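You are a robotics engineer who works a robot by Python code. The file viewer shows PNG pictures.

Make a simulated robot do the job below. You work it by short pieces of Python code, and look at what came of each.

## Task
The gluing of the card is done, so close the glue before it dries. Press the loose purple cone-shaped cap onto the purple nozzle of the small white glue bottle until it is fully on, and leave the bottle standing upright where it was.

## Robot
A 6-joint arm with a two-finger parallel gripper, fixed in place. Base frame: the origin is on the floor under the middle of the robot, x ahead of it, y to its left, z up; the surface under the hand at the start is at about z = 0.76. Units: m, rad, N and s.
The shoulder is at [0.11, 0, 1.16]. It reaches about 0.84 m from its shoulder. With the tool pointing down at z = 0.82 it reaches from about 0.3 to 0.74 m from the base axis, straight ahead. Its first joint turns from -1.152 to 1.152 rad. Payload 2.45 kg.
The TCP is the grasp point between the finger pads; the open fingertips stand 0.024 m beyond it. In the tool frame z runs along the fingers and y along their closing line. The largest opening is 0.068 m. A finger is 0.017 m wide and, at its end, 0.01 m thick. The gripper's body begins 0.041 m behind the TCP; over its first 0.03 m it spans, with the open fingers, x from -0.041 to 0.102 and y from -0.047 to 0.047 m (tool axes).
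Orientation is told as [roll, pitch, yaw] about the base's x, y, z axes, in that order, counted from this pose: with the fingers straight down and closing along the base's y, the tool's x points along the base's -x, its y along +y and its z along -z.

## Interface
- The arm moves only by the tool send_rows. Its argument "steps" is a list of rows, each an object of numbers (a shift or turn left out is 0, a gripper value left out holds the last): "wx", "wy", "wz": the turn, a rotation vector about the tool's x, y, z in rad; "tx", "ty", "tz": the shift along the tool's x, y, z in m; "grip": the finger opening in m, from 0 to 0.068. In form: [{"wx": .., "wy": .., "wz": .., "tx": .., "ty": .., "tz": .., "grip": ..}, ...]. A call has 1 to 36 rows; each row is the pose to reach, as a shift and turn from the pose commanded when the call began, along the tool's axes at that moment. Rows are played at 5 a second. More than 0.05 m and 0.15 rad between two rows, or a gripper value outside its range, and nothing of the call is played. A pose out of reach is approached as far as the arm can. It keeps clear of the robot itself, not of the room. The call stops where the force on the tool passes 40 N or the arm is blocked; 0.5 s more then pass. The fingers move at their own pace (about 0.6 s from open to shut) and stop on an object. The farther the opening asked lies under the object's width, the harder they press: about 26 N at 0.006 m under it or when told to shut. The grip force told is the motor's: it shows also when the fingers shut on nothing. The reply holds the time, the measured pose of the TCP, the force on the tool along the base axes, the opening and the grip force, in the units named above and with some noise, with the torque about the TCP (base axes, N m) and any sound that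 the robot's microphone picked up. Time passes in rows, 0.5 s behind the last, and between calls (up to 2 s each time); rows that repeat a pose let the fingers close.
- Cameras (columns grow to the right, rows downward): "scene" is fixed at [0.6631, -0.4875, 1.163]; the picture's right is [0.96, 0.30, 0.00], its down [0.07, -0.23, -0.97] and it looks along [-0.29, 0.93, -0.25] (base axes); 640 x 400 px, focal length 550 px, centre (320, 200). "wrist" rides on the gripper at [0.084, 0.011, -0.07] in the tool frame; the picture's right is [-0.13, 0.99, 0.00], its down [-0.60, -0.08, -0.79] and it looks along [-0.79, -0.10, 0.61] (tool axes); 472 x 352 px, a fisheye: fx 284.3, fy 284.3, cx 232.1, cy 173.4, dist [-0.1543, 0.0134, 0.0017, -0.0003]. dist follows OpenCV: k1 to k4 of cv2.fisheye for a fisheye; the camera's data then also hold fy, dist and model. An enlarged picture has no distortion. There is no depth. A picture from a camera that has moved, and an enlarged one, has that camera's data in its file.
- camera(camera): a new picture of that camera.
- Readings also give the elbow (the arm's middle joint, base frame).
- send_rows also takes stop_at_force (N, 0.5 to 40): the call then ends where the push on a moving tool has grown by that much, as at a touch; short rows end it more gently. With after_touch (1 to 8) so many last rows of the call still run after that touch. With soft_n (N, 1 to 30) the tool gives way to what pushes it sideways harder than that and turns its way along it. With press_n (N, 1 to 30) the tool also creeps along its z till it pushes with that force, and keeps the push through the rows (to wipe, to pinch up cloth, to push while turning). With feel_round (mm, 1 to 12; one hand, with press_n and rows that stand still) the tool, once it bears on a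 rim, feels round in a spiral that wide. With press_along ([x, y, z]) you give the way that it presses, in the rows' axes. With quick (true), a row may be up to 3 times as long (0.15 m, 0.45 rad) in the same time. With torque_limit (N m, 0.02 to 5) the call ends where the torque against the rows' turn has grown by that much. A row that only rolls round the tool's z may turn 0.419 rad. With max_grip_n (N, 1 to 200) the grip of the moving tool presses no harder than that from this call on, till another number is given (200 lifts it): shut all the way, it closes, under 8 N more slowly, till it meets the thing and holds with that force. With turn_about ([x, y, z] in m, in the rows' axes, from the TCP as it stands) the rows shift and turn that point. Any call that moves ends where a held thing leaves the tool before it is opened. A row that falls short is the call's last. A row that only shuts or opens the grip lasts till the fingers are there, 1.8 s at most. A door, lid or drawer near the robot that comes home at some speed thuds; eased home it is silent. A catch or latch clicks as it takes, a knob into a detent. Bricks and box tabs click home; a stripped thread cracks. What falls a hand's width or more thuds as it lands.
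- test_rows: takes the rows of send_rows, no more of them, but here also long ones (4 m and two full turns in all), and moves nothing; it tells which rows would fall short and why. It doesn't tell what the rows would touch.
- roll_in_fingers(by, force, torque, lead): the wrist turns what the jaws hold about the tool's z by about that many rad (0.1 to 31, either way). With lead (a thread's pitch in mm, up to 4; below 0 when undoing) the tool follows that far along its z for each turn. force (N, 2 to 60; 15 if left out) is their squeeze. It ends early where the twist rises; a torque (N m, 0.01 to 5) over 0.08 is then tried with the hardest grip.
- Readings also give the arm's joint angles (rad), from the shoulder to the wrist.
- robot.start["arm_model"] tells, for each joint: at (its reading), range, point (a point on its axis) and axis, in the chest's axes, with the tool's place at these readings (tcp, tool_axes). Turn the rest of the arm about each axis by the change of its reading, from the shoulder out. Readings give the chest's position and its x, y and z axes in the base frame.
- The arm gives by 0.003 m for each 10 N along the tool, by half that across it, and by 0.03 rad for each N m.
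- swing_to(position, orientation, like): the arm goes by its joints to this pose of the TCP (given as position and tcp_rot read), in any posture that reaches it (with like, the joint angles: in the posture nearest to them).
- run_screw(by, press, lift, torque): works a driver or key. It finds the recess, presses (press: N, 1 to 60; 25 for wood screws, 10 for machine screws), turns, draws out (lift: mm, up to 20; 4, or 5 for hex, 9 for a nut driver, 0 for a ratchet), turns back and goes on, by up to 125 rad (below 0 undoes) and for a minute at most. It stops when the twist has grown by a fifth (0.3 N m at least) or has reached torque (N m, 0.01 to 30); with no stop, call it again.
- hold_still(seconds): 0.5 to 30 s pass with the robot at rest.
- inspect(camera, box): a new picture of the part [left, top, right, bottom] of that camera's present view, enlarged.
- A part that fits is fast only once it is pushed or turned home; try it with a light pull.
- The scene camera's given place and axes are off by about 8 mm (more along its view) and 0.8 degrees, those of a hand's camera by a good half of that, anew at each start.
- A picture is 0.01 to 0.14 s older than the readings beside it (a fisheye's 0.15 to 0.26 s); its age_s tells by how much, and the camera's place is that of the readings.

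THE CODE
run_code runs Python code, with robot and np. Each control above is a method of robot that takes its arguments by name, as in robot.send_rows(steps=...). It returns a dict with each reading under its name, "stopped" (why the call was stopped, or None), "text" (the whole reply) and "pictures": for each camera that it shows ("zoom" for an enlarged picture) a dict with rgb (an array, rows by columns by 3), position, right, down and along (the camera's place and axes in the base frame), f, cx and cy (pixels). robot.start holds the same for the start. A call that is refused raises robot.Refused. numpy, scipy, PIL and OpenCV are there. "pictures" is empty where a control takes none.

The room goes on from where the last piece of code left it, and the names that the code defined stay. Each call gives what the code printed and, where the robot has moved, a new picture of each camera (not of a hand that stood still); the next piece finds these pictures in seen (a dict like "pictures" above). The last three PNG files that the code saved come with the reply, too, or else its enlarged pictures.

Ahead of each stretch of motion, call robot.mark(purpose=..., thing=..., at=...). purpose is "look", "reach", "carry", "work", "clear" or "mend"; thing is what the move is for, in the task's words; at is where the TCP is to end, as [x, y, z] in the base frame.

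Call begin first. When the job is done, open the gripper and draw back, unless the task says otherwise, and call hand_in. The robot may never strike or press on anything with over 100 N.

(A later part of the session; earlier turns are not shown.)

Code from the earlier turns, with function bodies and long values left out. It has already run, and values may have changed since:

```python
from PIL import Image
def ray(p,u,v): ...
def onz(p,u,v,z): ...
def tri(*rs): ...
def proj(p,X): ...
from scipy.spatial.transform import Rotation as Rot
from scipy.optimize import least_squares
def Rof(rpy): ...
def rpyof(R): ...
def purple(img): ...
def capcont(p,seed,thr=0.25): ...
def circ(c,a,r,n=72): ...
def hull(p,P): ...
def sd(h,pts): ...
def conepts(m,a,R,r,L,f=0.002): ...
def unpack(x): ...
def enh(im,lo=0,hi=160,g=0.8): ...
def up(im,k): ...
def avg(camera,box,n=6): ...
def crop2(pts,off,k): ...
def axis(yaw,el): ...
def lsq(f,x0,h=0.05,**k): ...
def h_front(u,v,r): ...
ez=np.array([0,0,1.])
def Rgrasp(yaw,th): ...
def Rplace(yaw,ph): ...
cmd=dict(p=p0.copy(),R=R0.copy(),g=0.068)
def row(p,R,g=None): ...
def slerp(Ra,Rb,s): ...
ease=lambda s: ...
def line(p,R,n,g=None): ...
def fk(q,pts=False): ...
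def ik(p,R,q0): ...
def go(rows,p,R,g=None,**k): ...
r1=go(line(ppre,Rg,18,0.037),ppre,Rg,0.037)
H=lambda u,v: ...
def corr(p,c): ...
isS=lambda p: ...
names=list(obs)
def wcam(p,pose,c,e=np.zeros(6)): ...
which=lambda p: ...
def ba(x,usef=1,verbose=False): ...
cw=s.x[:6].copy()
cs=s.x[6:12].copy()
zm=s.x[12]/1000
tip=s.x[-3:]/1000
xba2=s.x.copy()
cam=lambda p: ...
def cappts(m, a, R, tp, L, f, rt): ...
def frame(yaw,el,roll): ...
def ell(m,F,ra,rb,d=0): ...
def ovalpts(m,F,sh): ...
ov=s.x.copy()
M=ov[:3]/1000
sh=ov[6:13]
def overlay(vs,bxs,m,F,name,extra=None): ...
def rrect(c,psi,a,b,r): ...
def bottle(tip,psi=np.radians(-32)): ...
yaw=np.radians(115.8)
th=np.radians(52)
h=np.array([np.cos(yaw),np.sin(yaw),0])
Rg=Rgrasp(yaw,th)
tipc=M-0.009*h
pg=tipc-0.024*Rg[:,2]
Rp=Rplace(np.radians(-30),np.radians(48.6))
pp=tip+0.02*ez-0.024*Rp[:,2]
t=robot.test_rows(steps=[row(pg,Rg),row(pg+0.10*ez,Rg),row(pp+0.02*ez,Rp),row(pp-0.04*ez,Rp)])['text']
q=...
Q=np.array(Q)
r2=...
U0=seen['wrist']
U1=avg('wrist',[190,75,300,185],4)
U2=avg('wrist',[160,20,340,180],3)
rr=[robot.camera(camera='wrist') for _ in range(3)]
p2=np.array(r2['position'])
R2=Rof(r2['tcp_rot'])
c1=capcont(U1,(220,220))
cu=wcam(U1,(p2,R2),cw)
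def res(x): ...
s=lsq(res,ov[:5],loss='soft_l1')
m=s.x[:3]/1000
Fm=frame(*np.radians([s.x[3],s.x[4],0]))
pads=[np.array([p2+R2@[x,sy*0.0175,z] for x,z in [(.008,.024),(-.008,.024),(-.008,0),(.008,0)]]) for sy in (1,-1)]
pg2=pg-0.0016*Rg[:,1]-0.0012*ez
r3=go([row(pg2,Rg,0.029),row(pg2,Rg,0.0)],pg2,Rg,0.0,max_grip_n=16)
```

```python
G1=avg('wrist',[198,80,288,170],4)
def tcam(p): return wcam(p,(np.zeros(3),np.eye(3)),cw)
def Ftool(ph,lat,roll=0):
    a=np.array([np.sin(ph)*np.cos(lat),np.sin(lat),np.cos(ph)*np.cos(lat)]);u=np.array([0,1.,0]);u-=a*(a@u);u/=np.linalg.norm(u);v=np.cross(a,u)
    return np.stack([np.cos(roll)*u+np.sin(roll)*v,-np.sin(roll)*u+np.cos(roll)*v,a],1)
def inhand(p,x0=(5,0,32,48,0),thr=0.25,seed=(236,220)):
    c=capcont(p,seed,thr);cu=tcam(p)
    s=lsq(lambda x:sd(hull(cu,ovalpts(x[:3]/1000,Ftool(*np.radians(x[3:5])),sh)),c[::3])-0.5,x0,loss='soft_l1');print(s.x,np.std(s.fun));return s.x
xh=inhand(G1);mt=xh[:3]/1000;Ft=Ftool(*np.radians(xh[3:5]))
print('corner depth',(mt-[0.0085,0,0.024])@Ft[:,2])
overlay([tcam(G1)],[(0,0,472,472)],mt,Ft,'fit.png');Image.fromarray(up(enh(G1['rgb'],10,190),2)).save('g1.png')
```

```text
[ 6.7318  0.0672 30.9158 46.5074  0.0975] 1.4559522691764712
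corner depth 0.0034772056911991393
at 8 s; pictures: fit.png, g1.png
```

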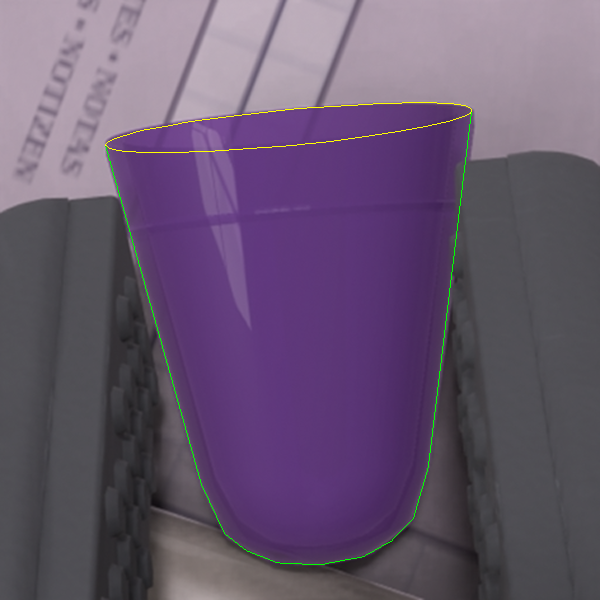

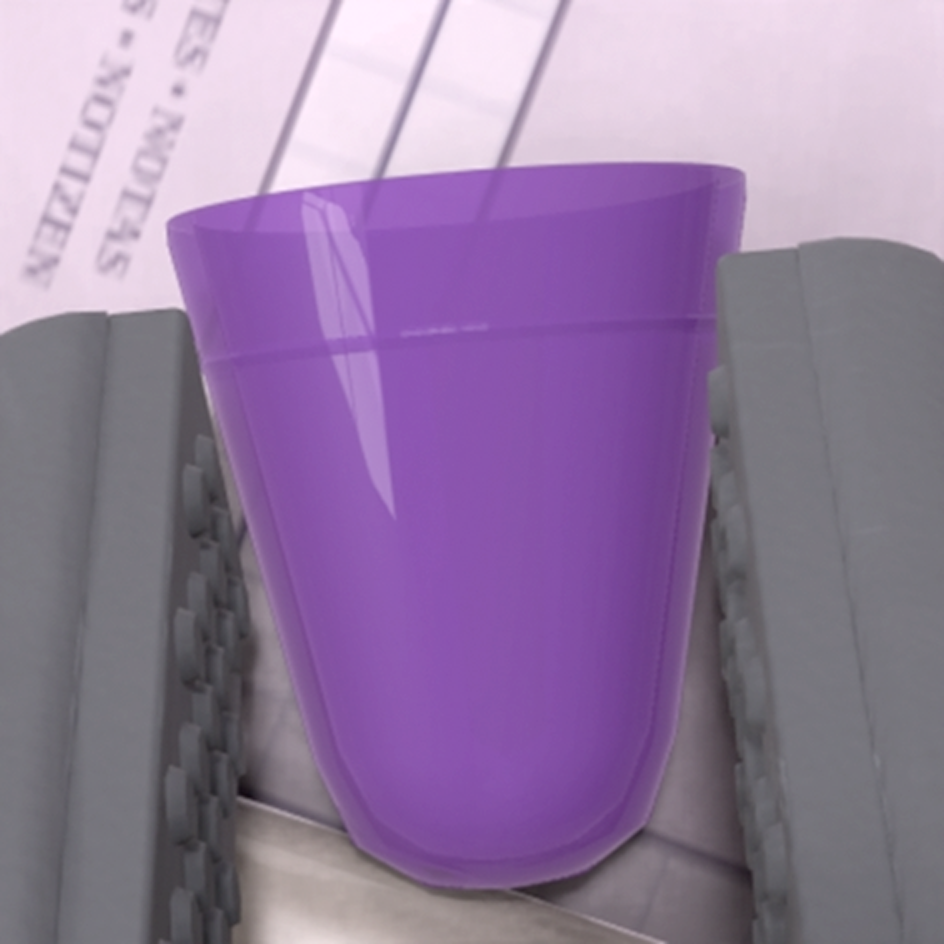

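```python
def box(x,y,z,n=7): return np.array(np.meshgrid(np.linspace(*x,n),np.linspace(*y,n),np.linspace(*z,n))).reshape(3,-1).T
body=np.vstack([box((-.045,.045),(-.047,.047),(-.2,-.041)),box((.03,.118),(-.015,.035),(-.11,-.05))])
fing=box((-.0085,.0085),(-.025,.025),(-.041,.024))
def clear(p,R,P):
    W=p+P@R.T;dr=np.maximum(np.hypot(*(W[:,:2]-tip[:2]).T)-0.016,0);dz=np.maximum(W[:,2]-tip[2],0)
    return np.hypot(dr,dz).min(),W[:,2].min()-zm
Rp=Rplace(np.radians(-30),np.radians(xh[3]));m_end=tip+0.012*ez;pp=m_end-Rp@mt
m_0=cmd['p']+cmd['R']@mt
B=[m_0,m_0+0.13*ez,m_end+np.array([-0.02,-0.015,0.05]),m_end]
n=25;rows=[];q=np.array(r3['joint angles'])
for i in range(1,n+1):
    u=ease(i/n);mi=(1-u)**3*B[0]+3*u*(1-u)**2*B[1]+3*u*u*(1-u)*B[2]+u**3*B[3]
    Ri=slerp(cmd['R'],Rp,ease((i/n-0.08)/0.88));pi=mi-Ri@mt;rows.append(row(pi,Ri));q=ik(pi,Ri,q)
    print(i,mi,np.array(clear(pi,Ri,body)),np.array(clear(pi,Ri,fing)),np.array(clear(pi,Ri,ovalpts(mt,Ft,sh))),q[4:])
print(robot.test_rows(steps=rows)['text'])
```

```text
1 [0.5549 0.1262 0.7731] [0.0603 0.0151] [0.0626 0.0038] [0.0728 0.0006] [0.8261 1.227  0.497 ]
2 [0.555  0.1262 0.7776] [0.0602 0.0196] [0.0626 0.0083] [0.0728 0.0051] [0.8259 1.2277 0.4978]
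3 [0.5551 0.1264 0.7849] [0.0596 0.0275] [0.0623 0.0157] [0.0725 0.0126] [0.8226 1.2204 0.4977]
4 [0.5556 0.1267 0.7945] [0.058 0.039] [0.0617 0.0255] [0.072  0.0227] [0.8133 1.1975 0.4961]
5 [0.5564 0.1275 0.806 ] [0.0578 0.0535] [0.0604 0.0373] [0.0708 0.0341] [0.7977 1.1603 0.4953]
6 [0.5579 0.1287 0.8187] [0.0605 0.0706] [0.0583 0.0505] [0.0688 0.0468] [0.7751 1.1106 0.498 ]
7 [0.5601 0.1305 0.8321] [0.0647 0.0893] [0.0553 0.0646] [0.0659 0.0602] [0.7444 1.0499 0.5072]
8 [0.5632 0.133  0.8455] [0.0699 0.1091] [0.0511 0.0789] [0.0619 0.0737] [0.7036 0.9799 0.5258]
9 [0.5672 0.1363 0.8583] [0.0762 0.1289] [0.0459 0.0929] [0.0567 0.0867] [0.65   0.9024 0.5571]
10 [0.572  0.1402 0.87  ] [0.0836 0.1482] [0.042  0.1059] [0.0508 0.0987] [0.5793 0.8193 0.6052]
11 [0.5775 0.1447 0.8801] [0.0917 0.1661] [0.0402 0.1177] [0.0458 0.1093] [0.4859 0.7334 0.6754]
12 [0.5837 0.1497 0.8884] [0.0996 0.1819] [0.0406 0.1276] [0.042  0.1181] [0.3623 0.6486 0.7751]
13 [0.5902 0.155  0.8945] [0.1065 0.1953] [0.0427 0.1357] [0.0391 0.125 ] [0.1992 0.5705 0.9133]
14 [0.5967 0.1604 0.8986] [0.1095 0.1989] [0.0445 0.1404] [0.0368 0.1299] [-0.0108  0.5067  1.0978]
15 [0.6032 0.1656 0.9005] [0.1093 0.194 ] [0.045  0.1422] [0.0349 0.1329] [-0.2652  0.4659  1.3264]
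16 [0.6093 0.1705 0.9006] [0.106  0.1796] [0.0436 0.1423] [0.033 0.134] [-0.5409  0.4543  1.5766]
17 [0.6148 0.1749 0.8992] [0.1009 0.1641] [0.0407 0.1408] [0.031  0.1335] [-0.8002  0.4711  1.8115]
18 [0.6197 0.1788 0.8965] [0.095  0.1485] [0.0369 0.1382] [0.0287 0.1318] [-1.0152  0.5085  2.0037]
19 [0.6238 0.182  0.893 ] [0.0889 0.1336] [0.0328 0.1347] [0.0259 0.1292] [-1.1792  0.5561  2.1472]
20 [0.6271 0.1846 0.8891] [0.083  0.1201] [0.0283 0.1309] [0.0228 0.1261] [-1.2985  0.605   2.2487]
21 [0.6297 0.1866 0.8853] [0.0777 0.1087] [0.0242 0.1272] [0.0196 0.1229] [-1.382   0.6484  2.3177]
22 [0.6316 0.1881 0.8819] [0.0736 0.0998] [0.0206 0.1238] [0.0166 0.12  ] [-1.4369  0.6822  2.3619]
23 [0.6329 0.189  0.8792] [0.0707 0.0937] [0.0178 0.1211] [0.0142 0.1176] [-1.4681  0.7034  2.3866]
24 [0.6336 0.1896 0.8775] [0.0691 0.0909] [0.0161 0.1194] [0.0126 0.1159] [-1.4783  0.7107  2.3946]
25 [0.6338 0.1898 0.8769] [0.0687 0.0903] [0.0155 0.1188] [0.012  0.1154] [-1.4783  0.7107  2.3947]
every row is in reach
at 8 s; pictures: scene, wrist
```

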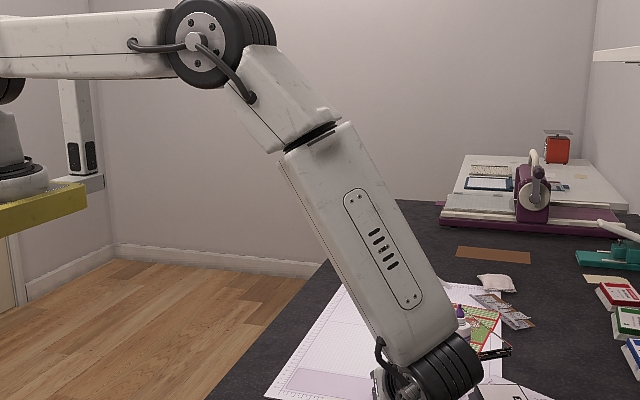

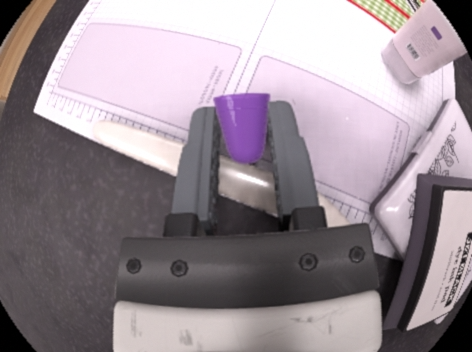

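```python
robot.mark(purpose='carry',thing='purple cone-shaped cap',at=pp.tolist())
r4=go(rows,pp,Rp)
```

```text
t: 10.3
position: [0.576, 0.1198, 0.8834]
tcp_rot: [0.109, 0.514, -0.943]
contact_force: [0.4, -0.3, 0.3]
torque: [0.0, -0.01, -0.01]
gripper_width: 0.0
grip_force: 17.8
joint angles: [-0.077, 1.018, 0.0, 1.522, 0.648, 0.899, 0.564]
elbow: [0.3928, 0.0241, 1.3036]
joints allow a turn about the tool's z of: [2.443, -3.491]
chest position: [0.1109, -0.0003, 1.1599]
chest axes: [[1.0, 0.0, 0.0], [0.0, 1.0, 0.0], [0.0, 0.0, 1.0]]
stopped in row 10: the held thing left the tool; the commanded pose is now the measured one
cmd [0.6184 0.1986 0.9031] [ 0.     -0.8117 -0.5236]
at 10 s; pictures: scene, wrist
```

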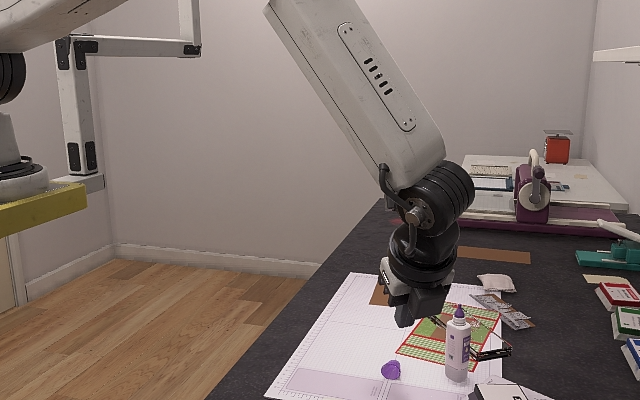

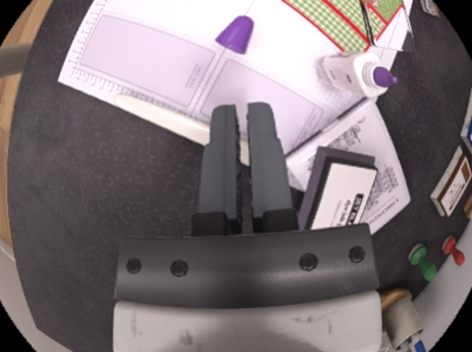

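```python
X0=seen['wrist'];print(X0['position'])
p4=np.array(r4['position']);R4=Rof(r4['tcp_rot']);print(R4.T@(X0['position']-p4))
X1=avg('wrist',[200,0,272,72],3);S6=avg('scene',[340,333,447,400],2);X2=avg('wrist',[170,0,410,140],2)
Image.fromarray(up(enh(X1['rgb'],10,210),2)).save('x1.png');Image.fromarray(up(enh(S6['rgb'],10,210),2)).save('s6.png');Image.fromarray(up(X2['rgb'],2)).save('x2.png')
```

```text
[0.5571 0.1524 0.9865]
[ 0.0833  0.0116 -0.0705]
at 10 s; pictures: x1.png, s6.png, x2.png
```

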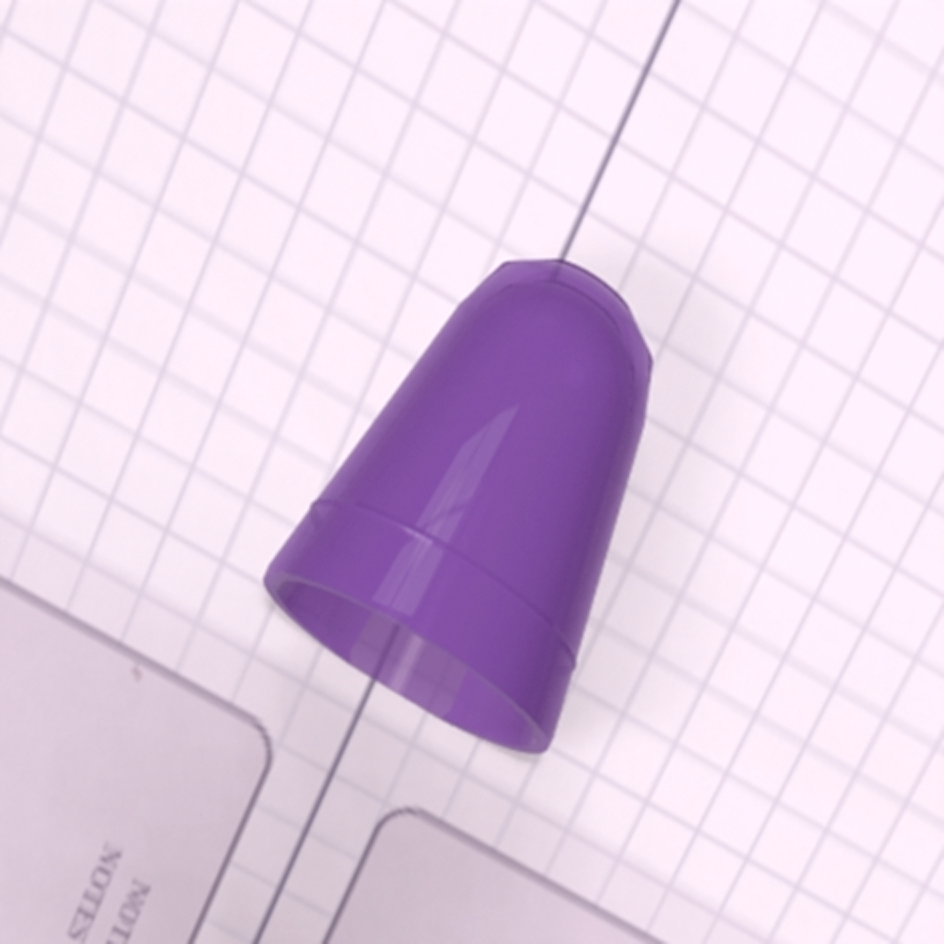

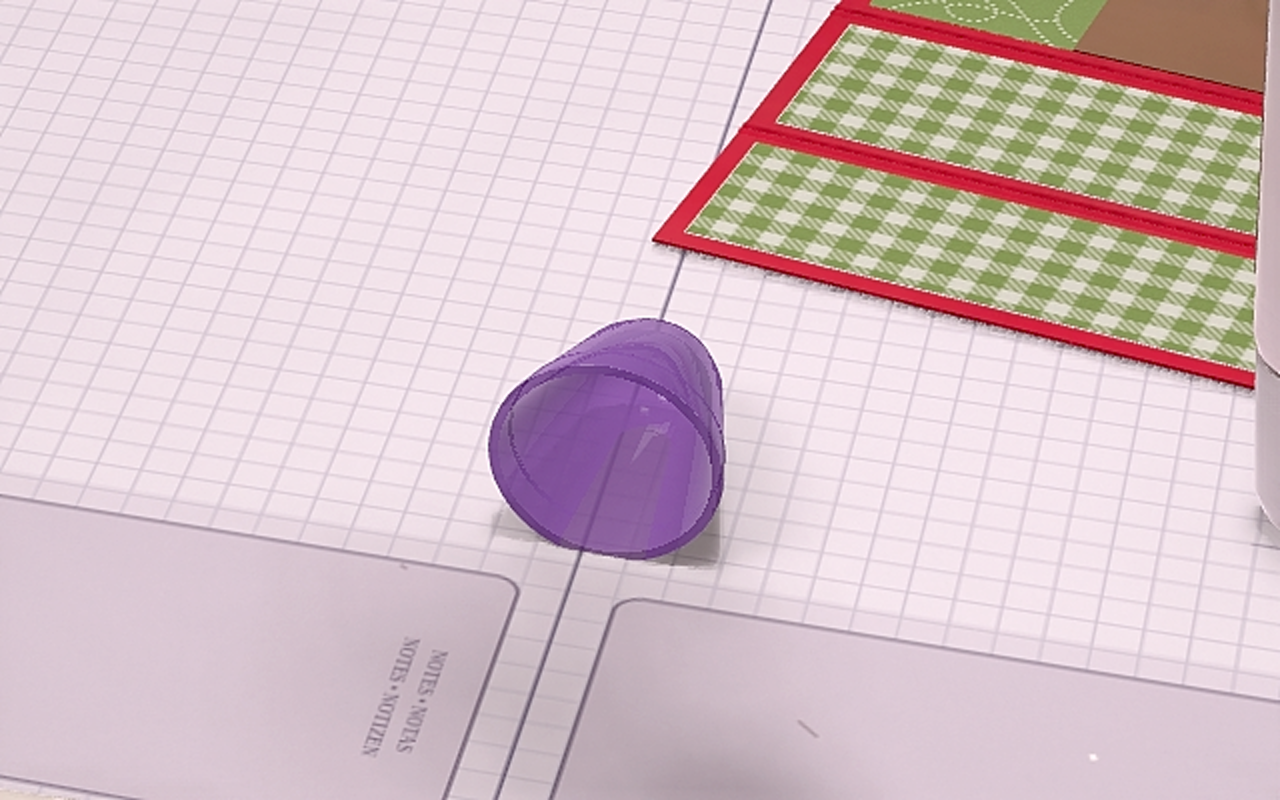

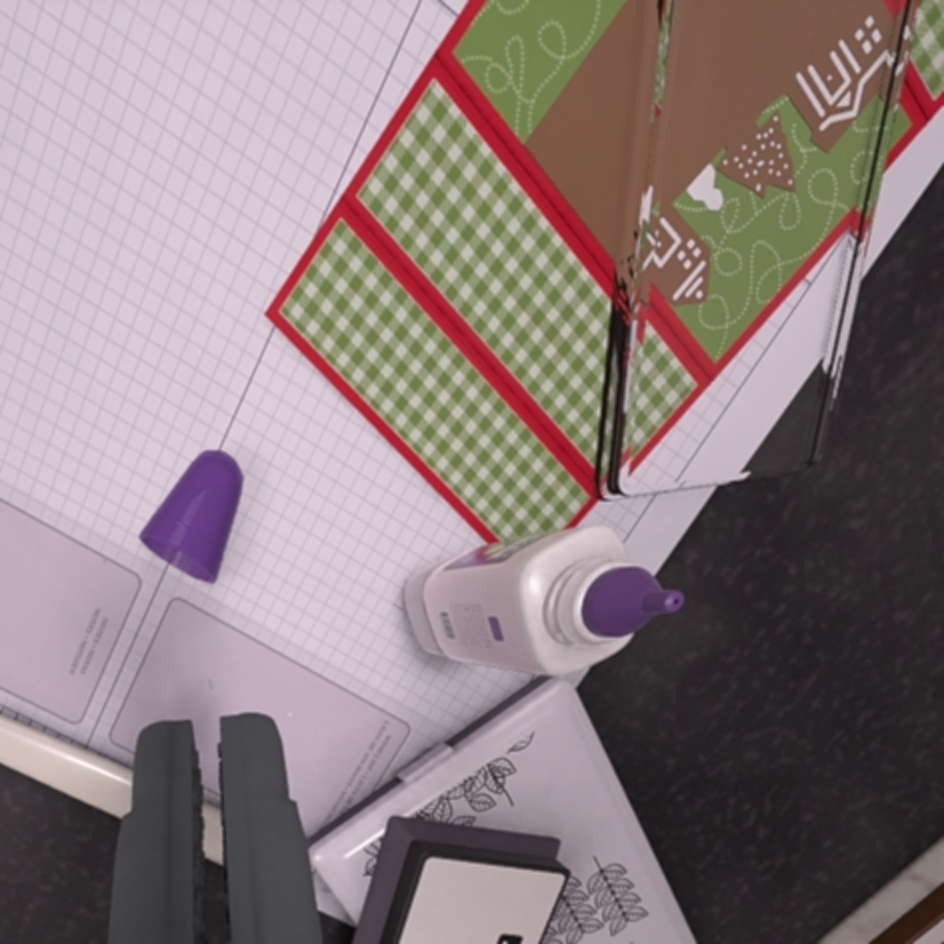

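```python
cx1=wcam(X1,(p4,R4),cw);cs6=corr(S6,cs);cx2=wcam(X2,(p4,R4),cw)
PT={n:xba2[27+3*i:30+3*i]/1000 for i,n in enumerate(names)}
print('speck',proj(cx1,PT['speck']),H(137,674),'card',proj(cx2,PT['card1']),H(266,314),'white',proj(cx2,PT['white']),H(290,715),'tip',proj(cx2,tip),H(676,600))
rim6=crop2([(489,445),(500,407),(530,378),(585,365),(640,377),(690,411),(718,455),(723,490),(710,525),(680,549),(635,559),(580,549),(530,522),(500,485)],(0,0),2)
rimX=crop2([(265,582),(290,622),(350,667),(420,708),(490,742),(540,753)],(0,0),2)
vs=[(cx1,capcont(X1,(240,250))),(cs6,capcont(S6,(300,230)))]
def res(x):
    m=x[:3]/1000;F=frame(*np.radians(x[3:6]));P=ovalpts(m,F,sh);e=ell(m,F,sh[0]/1000,sh[1]/1000)
    return np.concatenate([0.5*(sd(hull(p,P),c[::4]+o)-0.5) for (p,c),o in zip(vs,(x[6:8],0))]+[sd(hull(cs6,e),rim6),sd(hull(cx1,e),rimX+x[6:8]),x[6:8]/5])
m0=tri(ray(cx1,*H(408,663)),ray(cs6,*H(606,462)));print(m0)
s=lsq(res,np.r_[m0[0]*1000,-90,9,0,0,0],loss='soft_l1');print(s.x,np.std(s.fun));ov2=s.x.copy()
M2=ov2[:3]/1000;F2=frame(*np.radians(ov2[3:6]))
overlay([cx1,cs6],[(100,110,380,390),(220,140,380,300)],M2,F2,'fit.png')
```

```text
speck [[ 78.9731 352.0456]] (np.float64(68.25), np.float64(336.75)) card [[134.9266 163.6549]] (np.float64(132.75), np.float64(156.75)) white [[146.2405 360.1298]] (np.float64(144.75), np.float64(357.25)) tip [[336.4143 307.0842]] (np.float64(337.75), np.float64(299.75))
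(array([0.5517, 0.1647, 0.7704]), [np.float64(0.0011649215705979551), np.float64(0.0011649215705979365)])
[552.6125 165.2728 770.0878 -91.3505   9.6375  -3.9373  13.4219   2.483 ] 0.4871059175658052
at 10 s; pictures: fit.png
```

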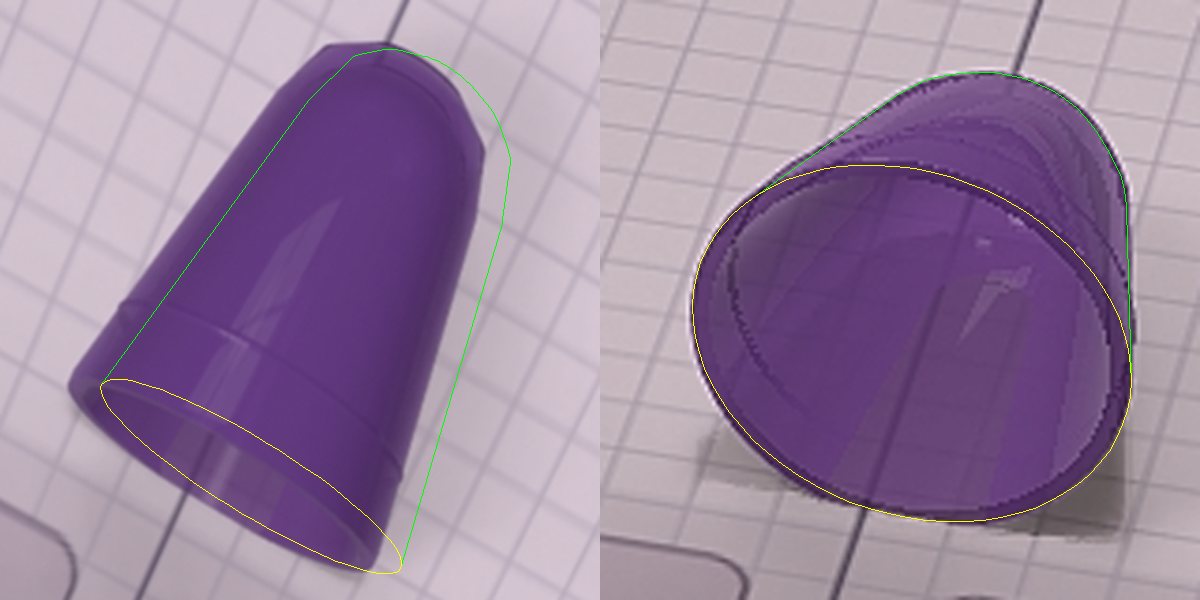

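```python
o_=cs6['position'];M2c=o_+(M2-o_)*(0.7719-o_[2])/(M2[2]-o_[2]);print(M2c)
Rz180=np.diag([-1.,-1,1]);yaw2=np.radians(ov2[3])
Rg2=Rgrasp(yaw2,np.radians(10))@Rz180;mt_plan=np.array([-0.0025,0,0.0175]);pg3=M2c-Rg2@mt_plan
Rp2=Rplace(np.radians(-30),np.radians(89.6))@Rz180;pp2=tip+0.01*ez-Rp2@mt_plan
ppre2=pg3+0.010*ez
print(pg3,rpyof(Rg2),pp2)
print(robot.test_rows(steps=[row(ppre2,Rg2),row(pg3,Rg2),row(pg3+0.1*ez,Rg2),row(pp2+0.02*ez,Rp2),row(pp2-0.04*ez,Rp2)])['text'])
n=14;rows=[];q=np.array(r4['joint angles'])
for i in range(1,n+1):
    s_=i/n;Ri=slerp(cmd['R'],Rg2,ease(s_/0.75));pi=cmd['p']+(ppre2-cmd['p'])*np.array([ease(s_/0.7),ease(s_/0.7),ease(s_)])
    rows.append(row(pi,Ri,0.038));q=ik(pi,Ri,q);print(i,pi,np.array(clear(pi,Ri,body)),np.array(clear(pi,Ri,fing)))
print(q);Q=[]
for i in range(1,21):
    q=ik(pg3+(pp2-pg3)*i/20+0.06*ez*np.sin(np.pi*i/20),slerp(Rg2,Rp2,i/20),q);Q.append(q)
Q=np.array(Q);print(Q[-1],Q[:,5].min(),np.abs(np.diff(Q,axis=0)).max(),fk(ik(pp2-0.035*ez,Rp2,q),True)[[3,5]])
print(robot.test_rows(steps=rows)['text'])
```

```text
[0.5531 0.1623 0.7719]
[0.5532 0.1678 0.7887] [ 0.     -0.1745 -1.5944] [0.6187 0.1985 0.8775]
would fall short: row 4, 5 (row 4: joint 6 at its end (1 is at the shoulder); short by 0.056 m and 2.007 rad; another posture of the arm reaches the last pose)
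1 [0.5754 0.121  0.8823] [0.0743 0.1309] [0.0443 0.0936]
2 [0.5737 0.1246 0.8792] [0.0699 0.1311] [0.0431 0.0907]
3 [0.5711 0.1301 0.8742] [0.0629 0.1311] [0.0416 0.0861]
4 [0.5679 0.137  0.8675] [0.0534 0.1306] [0.0404 0.08  ]
5 [0.5642 0.1446 0.8594] [0.0429 0.1289] [0.0397 0.0727]
6 [0.5607 0.1521 0.8505] [0.0324 0.1246] [0.0398 0.0639]
7 [0.5575 0.1588 0.8411] [0.0233 0.1197] [0.0398 0.0551]
8 [0.5551 0.1639 0.8316] [0.0178 0.1068] [0.0397 0.0452]
9 [0.5536 0.167  0.8227] [0.0172 0.094 ] [0.0398 0.0361]
10 [0.5532 0.1678 0.8146] [0.0172 0.0823] [0.0397 0.028 ]
11 [0.5532 0.1678 0.8079] [0.0171 0.0752] [0.0397 0.0213]
12 [0.5532 0.1678 0.8029] [0.0171 0.0701] [0.0397 0.0163]
13 [0.5532 0.1678 0.7998] [0.0171 0.067 ] [0.0397 0.0131]
14 [0.5532 0.1678 0.7987] [0.0171 0.0659] [0.0397 0.0121]
[-0.4218  1.1487  0.      1.5092 -0.2905  0.5787  2.2673]
[-0.6811  1.3748  0.      1.4313 -1.916   1.4458  5.9682] 0.1678668407434963 0.662031355824821 [[0.3581 0.2    1.1592]
 [0.4654 0.287  0.8438]]
every row is in reach
at 10 s; pictures: scene, wrist
```

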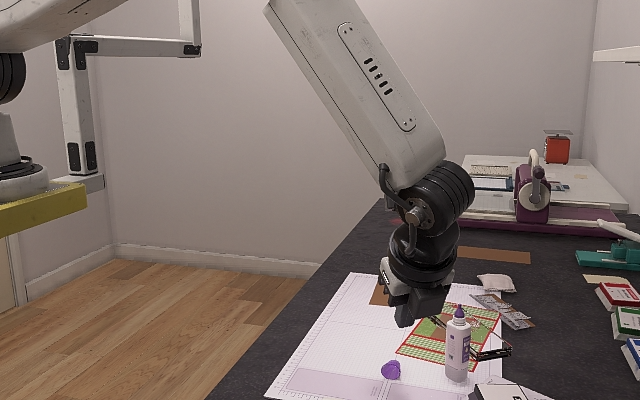

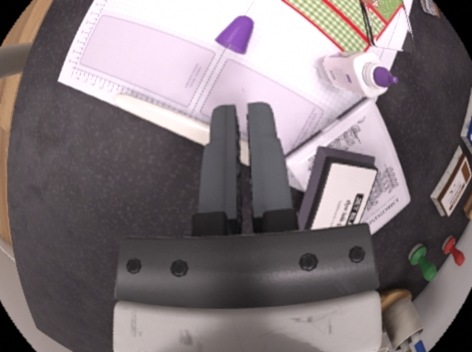

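```python
rows_reach=rows
qg2=ik(pg3,Rg2,np.array([-0.42,1.15,0,1.5,-0.29,0.58,2.27]));qp2=ik(pp2,Rp2,np.array([-0.68,1.37,0,1.43,1.22,-1.44,2.83]));print(qg2,qp2,ik(pp2-0.035*ez,Rp2,qp2))
def carry(pa,Ra,qa,pb,Rb,qb,mt,n=20,verbose=True):
    ma=pa+Ra@mt;mb=pb+Rb@mt;B=[ma,ma+0.15*ez,mb+np.array([-0.035,-0.005,0.05]),mb];q=qa.copy();out=[];Rl=Ra
    for i in range(1,n+1):
        u=ease(i/n);mi=(1-u)**3*B[0]+3*u*(1-u)**2*B[1]+3*u*u*(1-u)*B[2]+u**3*B[3]
        e=ease((i/n-0.04)/0.96);w=qa[4:]+(qb[4:]-qa[4:])*e
        def f(x):
            p,R=fk(np.r_[x[:2],0,x[2],w]);return p+R@mt-mi
        x=least_squares(f,q[[0,1,3]]).x;q=np.r_[x[:2],0,x[2],w];pi,Ri=fk(q);Ri=Rot.from_matrix(Ri).as_matrix()
        if i==n:pi,Ri=pb,Rb
        out.append((pi,Ri))
        if verbose:print(i,mi,np.array(clear(pi,Ri,body)),np.array(clear(pi,Ri,fing)),q,round(Rot.from_matrix(Rl.T@Ri).magnitude(),3))
        Rl=Ri
    return out
path=carry(pg3,Rg2,qg2,pp2,Rp2,qp2,mt_plan,n=30)
print(robot.test_rows(steps=[row(ppre2,Rg2),row(pg3,Rg2)]+[row(*a) for a in path]+[row(pp2-0.035*ez,Rp2)])['text'])
```

```text
[-0.4218  1.1761  0.      1.4912 -0.2946  0.5697  2.2723] [-0.6812  1.3748  0.      1.4318  1.2256 -1.4464  2.8272] [-0.6812  1.4825  0.      1.3297  1.225  -1.4483  2.8325]
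1 [0.5531 0.1623 0.7731] [0.0172 0.0572] [0.0397 0.0033] [-0.4218  1.1724  0.      1.4941 -0.2946  0.5697  2.2723] 0.001
2 [0.5531 0.1623 0.7768] [0.0173 0.0613] [0.0399 0.0069] [-0.4208  1.1607  0.      1.5047 -0.2918  0.5659  2.2733] 0.007
3 [0.5532 0.1624 0.7826] [0.0175 0.069 ] [0.0402 0.0127] [-0.4168  1.1393  0.      1.5265 -0.28    0.5504  2.2776] 0.024
4 [0.5534 0.1624 0.7905] [0.0175 0.0795] [0.0409 0.0204] [-0.41    1.1093  0.      1.5583 -0.2595  0.5231  2.2851] 0.042
5 [0.5537 0.1626 0.8001] [0.0163 0.0899] [0.0413 0.0298] [-0.4009  1.0724  0.      1.5985 -0.2303  0.4844  2.2958] 0.059
6 [0.5543 0.1629 0.8109] [0.0168 0.1019] [0.0406 0.0405] [-0.3903  1.0304  0.      1.6453 -0.1928  0.4347  2.3095] 0.074
7 [0.5552 0.1633 0.8226] [0.025  0.1141] [0.0396 0.052 ] [-0.3792  0.9855  0.      1.6968 -0.1475  0.3746  2.326 ] 0.089
8 [0.5566 0.164  0.8347] [0.0389 0.1218] [0.0385 0.063 ] [-0.3688  0.9399  0.      1.7508 -0.0949  0.3049  2.3452] 0.101
9 [0.5584 0.1648 0.8467] [0.0543 0.1289] [0.0372 0.074 ] [-0.3605  0.896   0.      1.8053 -0.0357  0.2263  2.3668] 0.111
10 [0.5608 0.1659 0.8583] [0.0697 0.1351] [0.0359 0.0847] [-0.3556  0.8561  0.      1.8583  0.0295  0.1399  2.3906] 0.119
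11 [0.5637 0.1672 0.869 ] [0.0832 0.1401] [0.035  0.0946] [-0.3554  0.8223  0.      1.9076  0.0999  0.0465  2.4163] 0.124
12 [0.5671 0.1687 0.8786] [0.0943 0.1437] [0.0372 0.1034] [-0.3609  0.7963  0.      1.9513  0.1746 -0.0526  2.4436] 0.126
13 [0.5711 0.1704 0.8868] [0.1025 0.1459] [0.0409 0.1111] [-0.3726  0.7798  0.      1.9875  0.2528 -0.1562  2.4721] 0.127
14 [0.5755 0.1722 0.8934] [0.1077 0.1465] [0.0433 0.1174] [-0.3905  0.7737  0.      2.0146  0.3335 -0.2633  2.5016] 0.126
15 [0.5803 0.1742 0.8984] [0.1096 0.1456] [0.0444 0.1221] [-0.4139  0.7786  0.      2.0313  0.4158 -0.3724  2.5316] 0.124
16 [0.5854 0.1761 0.9017] [0.1086 0.143 ] [0.0434 0.1254] [-0.4418  0.7947  0.      2.0367  0.4986 -0.4823  2.5618] 0.121
17 [0.5907 0.1781 0.9035] [0.105 0.139] [0.04   0.1272] [-0.4727  0.8213  0.      2.0301  0.5811 -0.5917  2.5919] 0.118
18 [0.596  0.18   0.9039] [0.0992 0.1336] [0.0351 0.1277] [-0.5049  0.8577  0.      2.0116  0.6622 -0.6992  2.6215] 0.116
19 [0.6013 0.1817 0.9029] [0.0925 0.1271] [0.0304 0.1271] [-0.5368  0.9024  0.      1.9813  0.741  -0.8037  2.6503] 0.113
20 [0.6065 0.1834 0.901 ] [0.0845 0.1199] [0.0258 0.1256] [-0.5667  0.9537  0.      1.94    0.8165 -0.9038  2.6778] 0.111
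21 [0.6113 0.1848 0.8982] [0.0765 0.1121] [0.0216 0.1235] [-0.5937  1.0097  0.      1.8889  0.8878 -0.9984  2.7039] 0.108
22 [0.6158 0.186  0.8949] [0.0689 0.1044] [0.0182 0.1209] [-0.6169  1.0682  0.      1.8297  0.9541 -1.0863  2.7281] 0.104
23 [0.6199 0.1871 0.8913] [0.0622 0.0969] [0.0152 0.1183] [-0.636   1.127   0.      1.7647  1.0146 -1.1665  2.7501] 0.099
24 [0.6236 0.1879 0.8877] [0.0567 0.0901] [0.0127 0.1157] [-0.6509  1.1838  0.      1.6968  1.0685 -1.2381  2.7698] 0.092
25 [0.6267 0.1885 0.8842] [0.0522 0.0843] [0.0107 0.1133] [-0.6621  1.2366  0.      1.6292  1.1153 -1.3001  2.7869] 0.084
26 [0.6292 0.189  0.8811] [0.0482 0.0795] [0.0084 0.1112] [-0.6701  1.2831  0.      1.566   1.1544 -1.3519  2.8012] 0.073
27 [0.6313 0.1894 0.8785] [0.0455 0.0758] [0.0065 0.1095] [-0.6755  1.3218  0.      1.511   1.1853 -1.3929  2.8124] 0.06
28 [0.6327 0.1896 0.8765] [0.0438 0.0733] [0.0052 0.1083] [-0.6788  1.3507  0.      1.4683  1.2076 -1.4225  2.8206] 0.045
29 [0.6336 0.1897 0.8753] [0.0429 0.0718] [0.0043 0.1076] [-0.6806  1.3687  0.      1.4411  1.2211 -1.4404  2.8255] 0.028
30 [0.6338 0.1898 0.8749] [0.0426 0.0713] [0.004  0.1073] [-0.6812  1.3748  0.      1.4318  1.2256 -1.4464  2.8272] 0.009
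every row is in reach
at 10 s; pictures: scene, wrist
```

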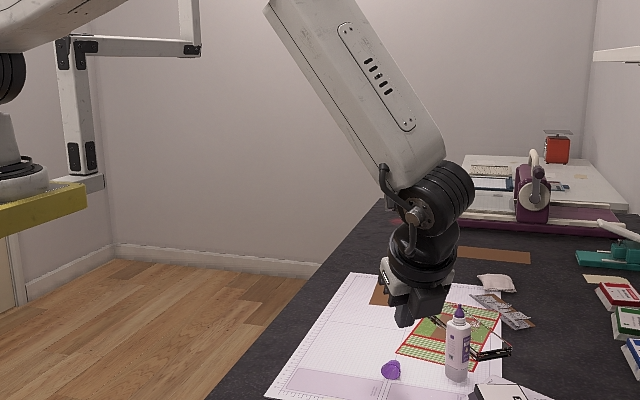

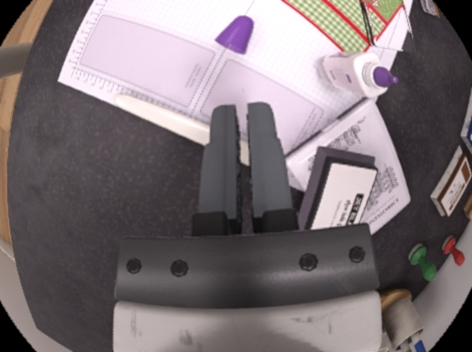

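```python
robot.mark(purpose='mend',thing='purple cone-shaped cap',at=pg3.tolist())
r5=go(rows_reach,ppre2,Rg2,0.038,max_grip_n=200)
Y1=avg('wrist',[185,75,305,195],3);S7=avg('scene',[340,333,447,400],2)
p5=np.array(r5['position']);R5=Rof(r5['tcp_rot']);w=r5['gripper_width']
def padpts(p,R,w): return [np.array([p+R@[x,sy*(w/2+0.001),z] for x,z in [(.008,.024),(-.008,.024),(-.008,0),(.008,0)]]) for sy in (1,-1)]
overlay([wcam(Y1,(p5,R5),cw),corr(S7,cs)],[(0,0,472,472),(130,60,480,330)],M2c,F2,'fit.png',padpts(p5,R5,w))
```

```text
t: 13.3
position: [0.5548, 0.1681, 0.7965]
tcp_rot: [0.001, -0.172, -1.593]
contact_force: [-0.6, -0.3, 0.3]
torque: [0.0, 0.0, -0.01]
gripper_width: 0.038
grip_force: 0.0
joint angles: [-0.417, 1.154, 0.0, 1.503, -0.286, 0.576, 2.26]
elbow: [0.3848, 0.1221, 1.2621]
joints allow a turn about the tool's z of: [0.698, -5.236]
chest position: [0.1109, -0.0003, 1.1599]
chest axes: [[1.0, 0.0, 0.0], [0.0, 1.0, 0.0], [0.0, 0.0, 1.0]]
cmd [0.5532 0.1678 0.7987] [ 0.     -0.1745 -1.5944]
at 13 s; pictures: scene, wrist, fit.png
```

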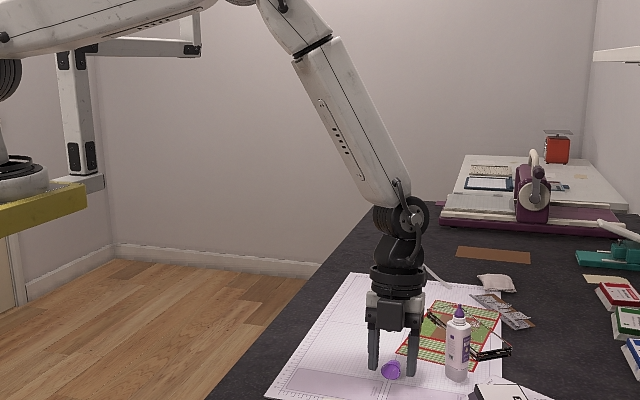

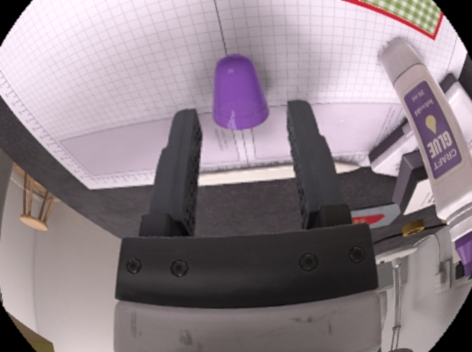

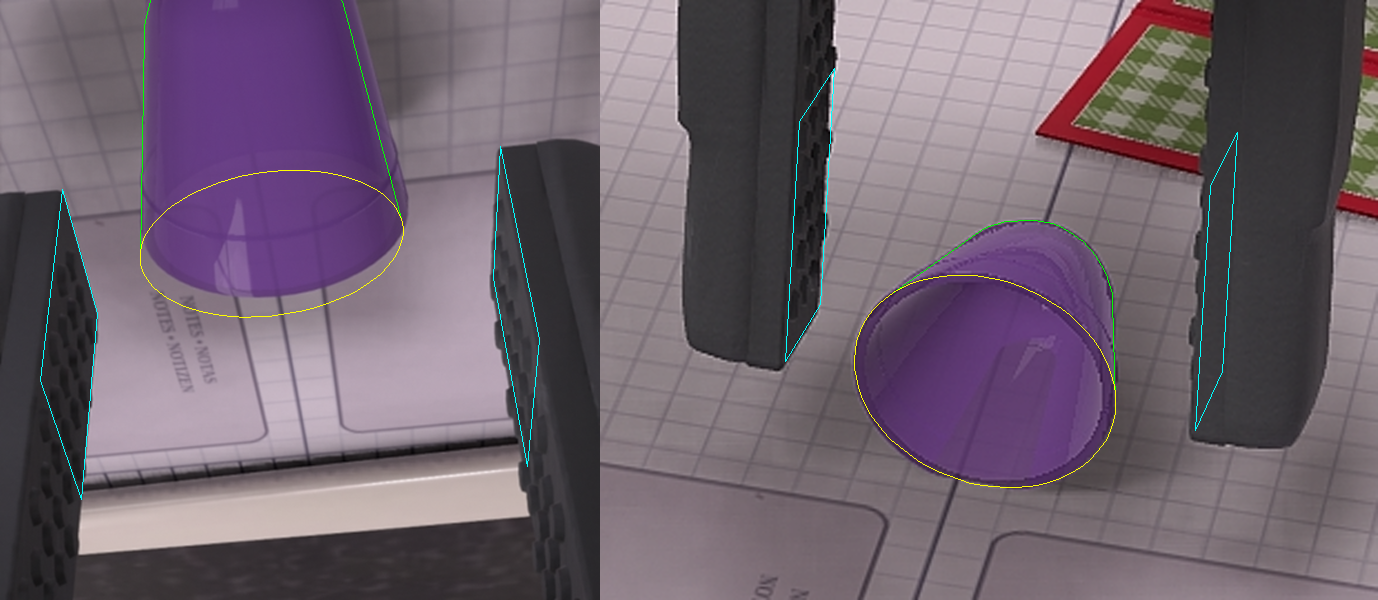

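```python
Y2=avg('wrist',[192,45,288,141],3)
cs7=corr(S7,cs);cy2=wcam(Y2,(p5,R5),cw)
ob=crop2([(783-600,370),(1189-600,440)],(130,60),600/270)
pr=proj(cs7,np.array([p5+R5@[-0.008,sy*(w/2+0.001),0.024] for sy in (-1,1)]));off=(pr-ob).mean(0);print(pr-ob)
vs=[(cy2,capcont(Y2,(236,236))),(cs7,capcont(S7,(300,230))+off)]
def res(x):
    m=x[:3]/1000;F=frame(*np.radians(x[3:6]));P=ovalpts(m,F,sh);e=ell(m,F,sh[0]/1000,sh[1]/1000)
    return np.concatenate([0.5*(sd(hull(p,P),c[::4])-0.5) for (p,c) in vs]+[sd(hull(cs7,e),rim6+off)])
s=lsq(res,np.r_[M2c*1000,ov2[3:6]],loss='soft_l1');print(s.x,np.std(s.fun))
M3=s.x[:3]/1000;F3=frame(*np.radians(s.x[3:6]));print('in tool',R5.T@(M3-p5),R5.T@F3,'shift',M3-(p5+R5@mt_plan))
print('speck',tri(ray(wcam(Y1,(p5,R5),cw),*crop2([(99,223)],(0,0),600/472)[0]),ray(cs7,*(np.array([201.5,283])+off))),PT['speck'])
print('low corner',p5+R5@[0.0085,0,0.024])
overlay([cy2],[(0,0,472,472)],M3,F3,'fit.png',padpts(p5,R5,w))
```

```text
[[ 0.5872 -4.3054]
 [ 2.367  -4.5127]]
[553.6549 164.5288 771.3236 -91.6897   8.9357   1.4426] 0.9373734973057674
in tool [ 0.0008 -0.0011  0.0254] [[ 0.0076  0.0159 -0.9998]
 [-0.9997  0.023  -0.0072]
 [ 0.0229  0.9996  0.016 ]] shift [-0.001   0.0019 -0.0084]
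speck (array([0.5336, 0.1547, 0.7612]), [np.float64(0.000510112782850217), np.float64(0.0005101127828501047)]) [0.5332 0.1528 0.7615]
low corner [0.5549 0.1724 0.7714]
at 13 s; pictures: fit.png
```

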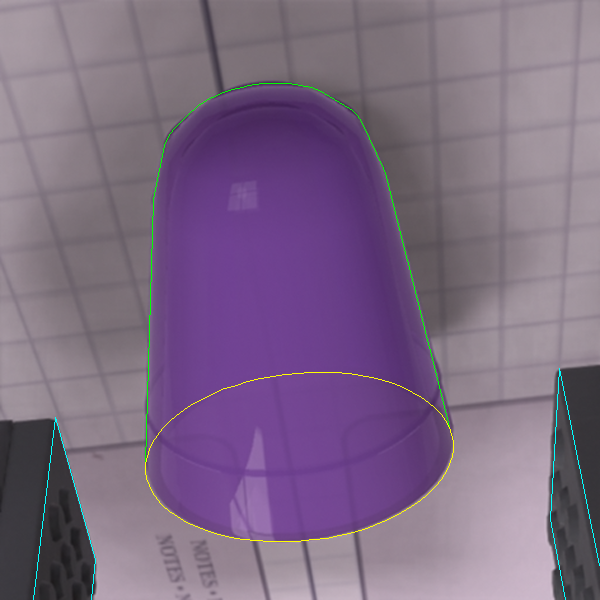

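```python
cmd['p']=p5.copy()
pg4=p5+np.array([-0.001,0.0017,-0.0083])
robot.mark(purpose='mend',thing='purple cone-shaped cap',at=pg4.tolist())
r6=go(line(pg4,Rg2,4)+[row(pg4,Rg2,0.0)],pg4,Rg2,0.0,max_grip_n=6)
G2=avg('wrist',[190,68,300,178],3);S8=avg('scene',[340,333,447,400],2)
xh=inhand(G2,(-2.5,0,17.5,-89,0));mt=xh[:3]/1000;Ft=Ftool(*np.radians(xh[3:5]))
p6=np.array(r6['position']);R6=Rof(r6['tcp_rot'])
overlay([wcam(G2,(p6,R6),cw),corr(S8,cs)],[(0,0,472,472),(130,60,480,330)],p6+R6@mt,R6@Ft,'fit.png',padpts(p6,R6,r6['gripper_width']))
```

```text
t: 15.4
position: [0.5543, 0.1692, 0.7881]
tcp_rot: [0.004, -0.174, -1.595]
contact_force: [-0.7, -0.3, 0.5]
torque: [0.01, -0.02, 0.03]
gripper_width: 0.0249
grip_force: 5.2
joint angles: [-0.424, 1.178, 0.0, 1.489, -0.298, 0.569, 2.279]
elbow: [0.3865, 0.1254, 1.2541]
joints allow a turn about the tool's z of: [0.698, -5.236]
chest position: [0.1109, -0.0003, 1.1599]
chest axes: [[1.0, 0.0, 0.0], [0.0, 1.0, 0.0], [0.0, 0.0, 1.0]]
cmd [0.5538 0.1698 0.7882] [ 0.     -0.1745 -1.5944]
[ -3.332   -0.0245  15.9291 -88.6146   0.7723] 0.9770294774425617
at 15 s; pictures: scene, wrist, fit.png
```

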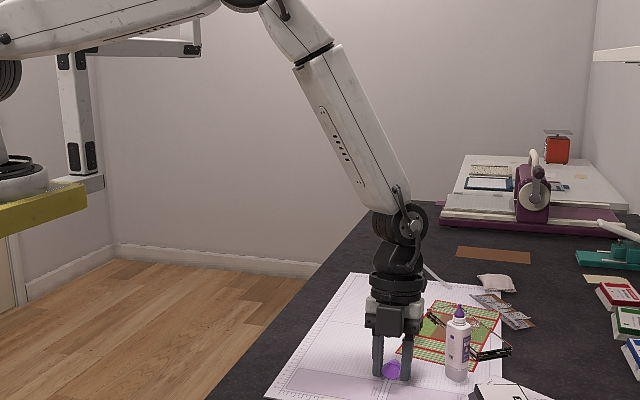

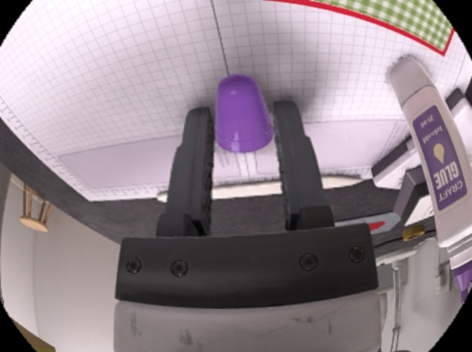

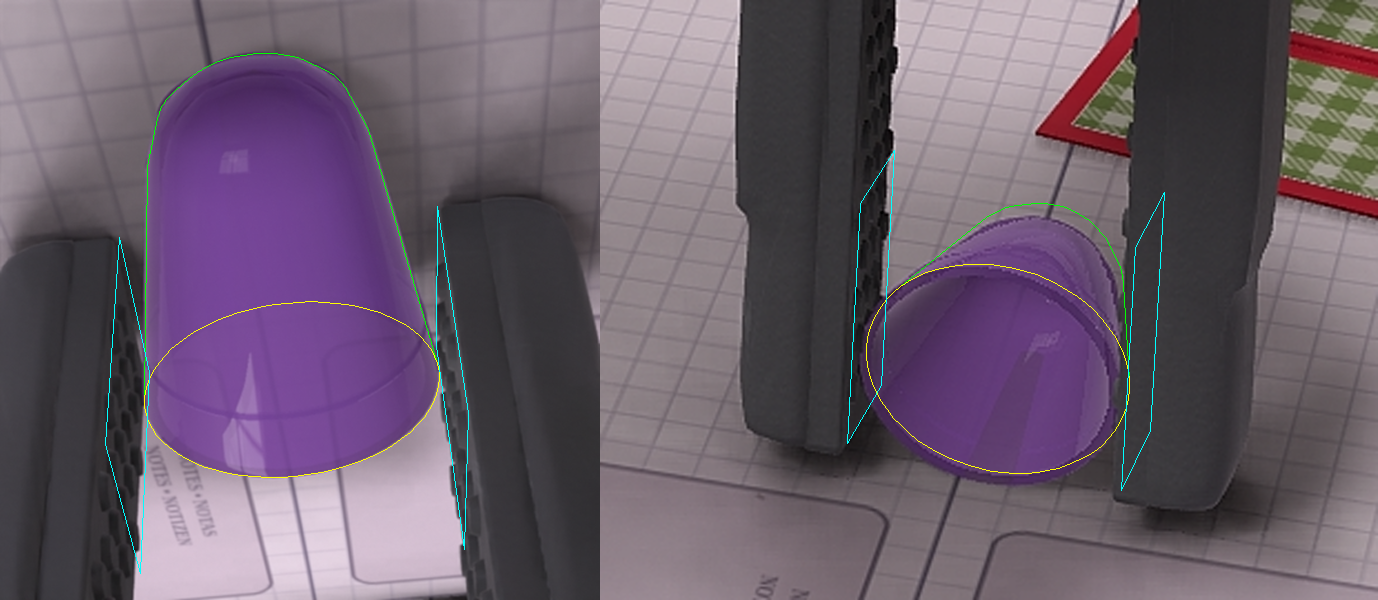

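```python
Rp2=Rplace(np.radians(-30),np.radians(88.8))@Rz180;pp2=tip+0.010*ez-Rp2@mt
qa=ik(cmd['p'],cmd['R'],np.array(r6['joint angles']));qb=ik(pp2,Rp2,qp2)
path=carry(cmd['p'],cmd['R'],qa,pp2,Rp2,qb,mt,n=27,verbose=False)
print(min(clear(*a,body)[0] for a in path),min(clear(*a,fing)[0] for a in path))
rows=[row(*a) for a in path];t=robot.test_rows(steps=rows)['text'];print(t)
if t.startswith('every row'):
    robot.mark(purpose='carry',thing='purple cone-shaped cap',at=pp2.tolist())
    r7=go(rows,pp2,Rp2)
```

```text
0.015270903330839476 0.0046641557729675265
every row is in reach
t: 21.2
position: [0.6203, 0.1989, 0.8801]
tcp_rot: [0.041, 1.547, 2.658]
contact_force: [0.8, -0.3, 0.0]
torque: [0.0, -0.01, -0.01]
gripper_width: 0.0247
grip_force: 5.0
joint angles: [-0.675, 1.36, 0.0, 1.445, 1.225, -1.429, 2.824]
elbow: [0.354, 0.1982, 1.1966]
joints allow a turn about the tool's z of: [0.175, -5.76]
chest position: [0.1109, -0.0003, 1.1599]
chest axes: [[1.0, 0.0, 0.0], [0.0, 1.0, 0.0], [0.0, 0.0, 1.0]]
cmd [0.6201 0.1977 0.8786] [0.     1.5499 2.618 ]
at 21 s; pictures: scene, wrist
```

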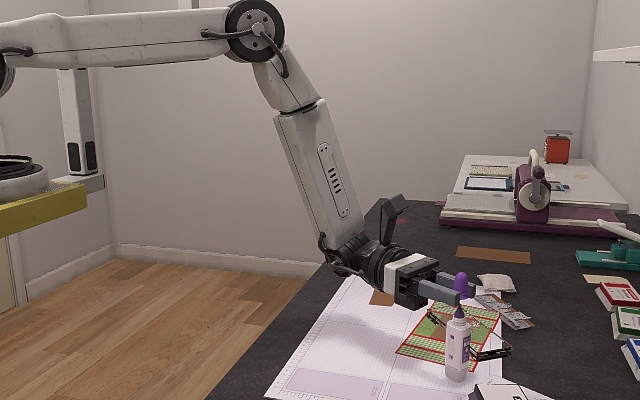

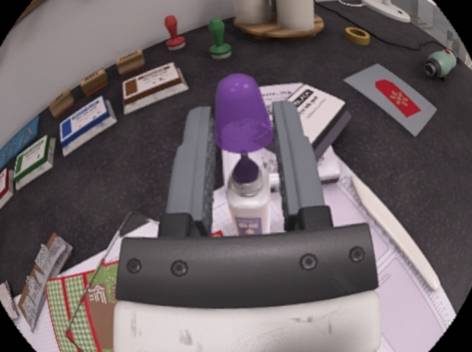

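```python
G3=avg('wrist',[190,68,300,178],3);G4=avg('wrist',[200,130,300,230],3);S9=avg('scene',[405,266,512,333],2)
p7=np.array(r7['position']);R7=Rof(r7['tcp_rot']);print(np.degrees(Rot.from_matrix(Rp2.T@R7).as_rotvec()))
overlay([wcam(G3,(p7,R7),cw),wcam(G4,(p7,R7),cw),corr(S9,cs)],[(0,0,472,472),(0,0,472,472),(170,0,470,400)],p7+R7@mt,R7@Ft,'fit.png',padpts(p7,R7,r7['gripper_width'])+bottle(tip,np.radians(-30))[:6])
Image.fromarray(up(enh(S9['rgb'][:,170:470],10,200),3)).save('s9.png');Image.fromarray(up(enh(G4['rgb'],10,230),2)).save('g4.png')
```

```text
[-0.0575 -0.1623 -0.0546]
at 21 s; pictures: fit.png, s9.png, g4.png
```

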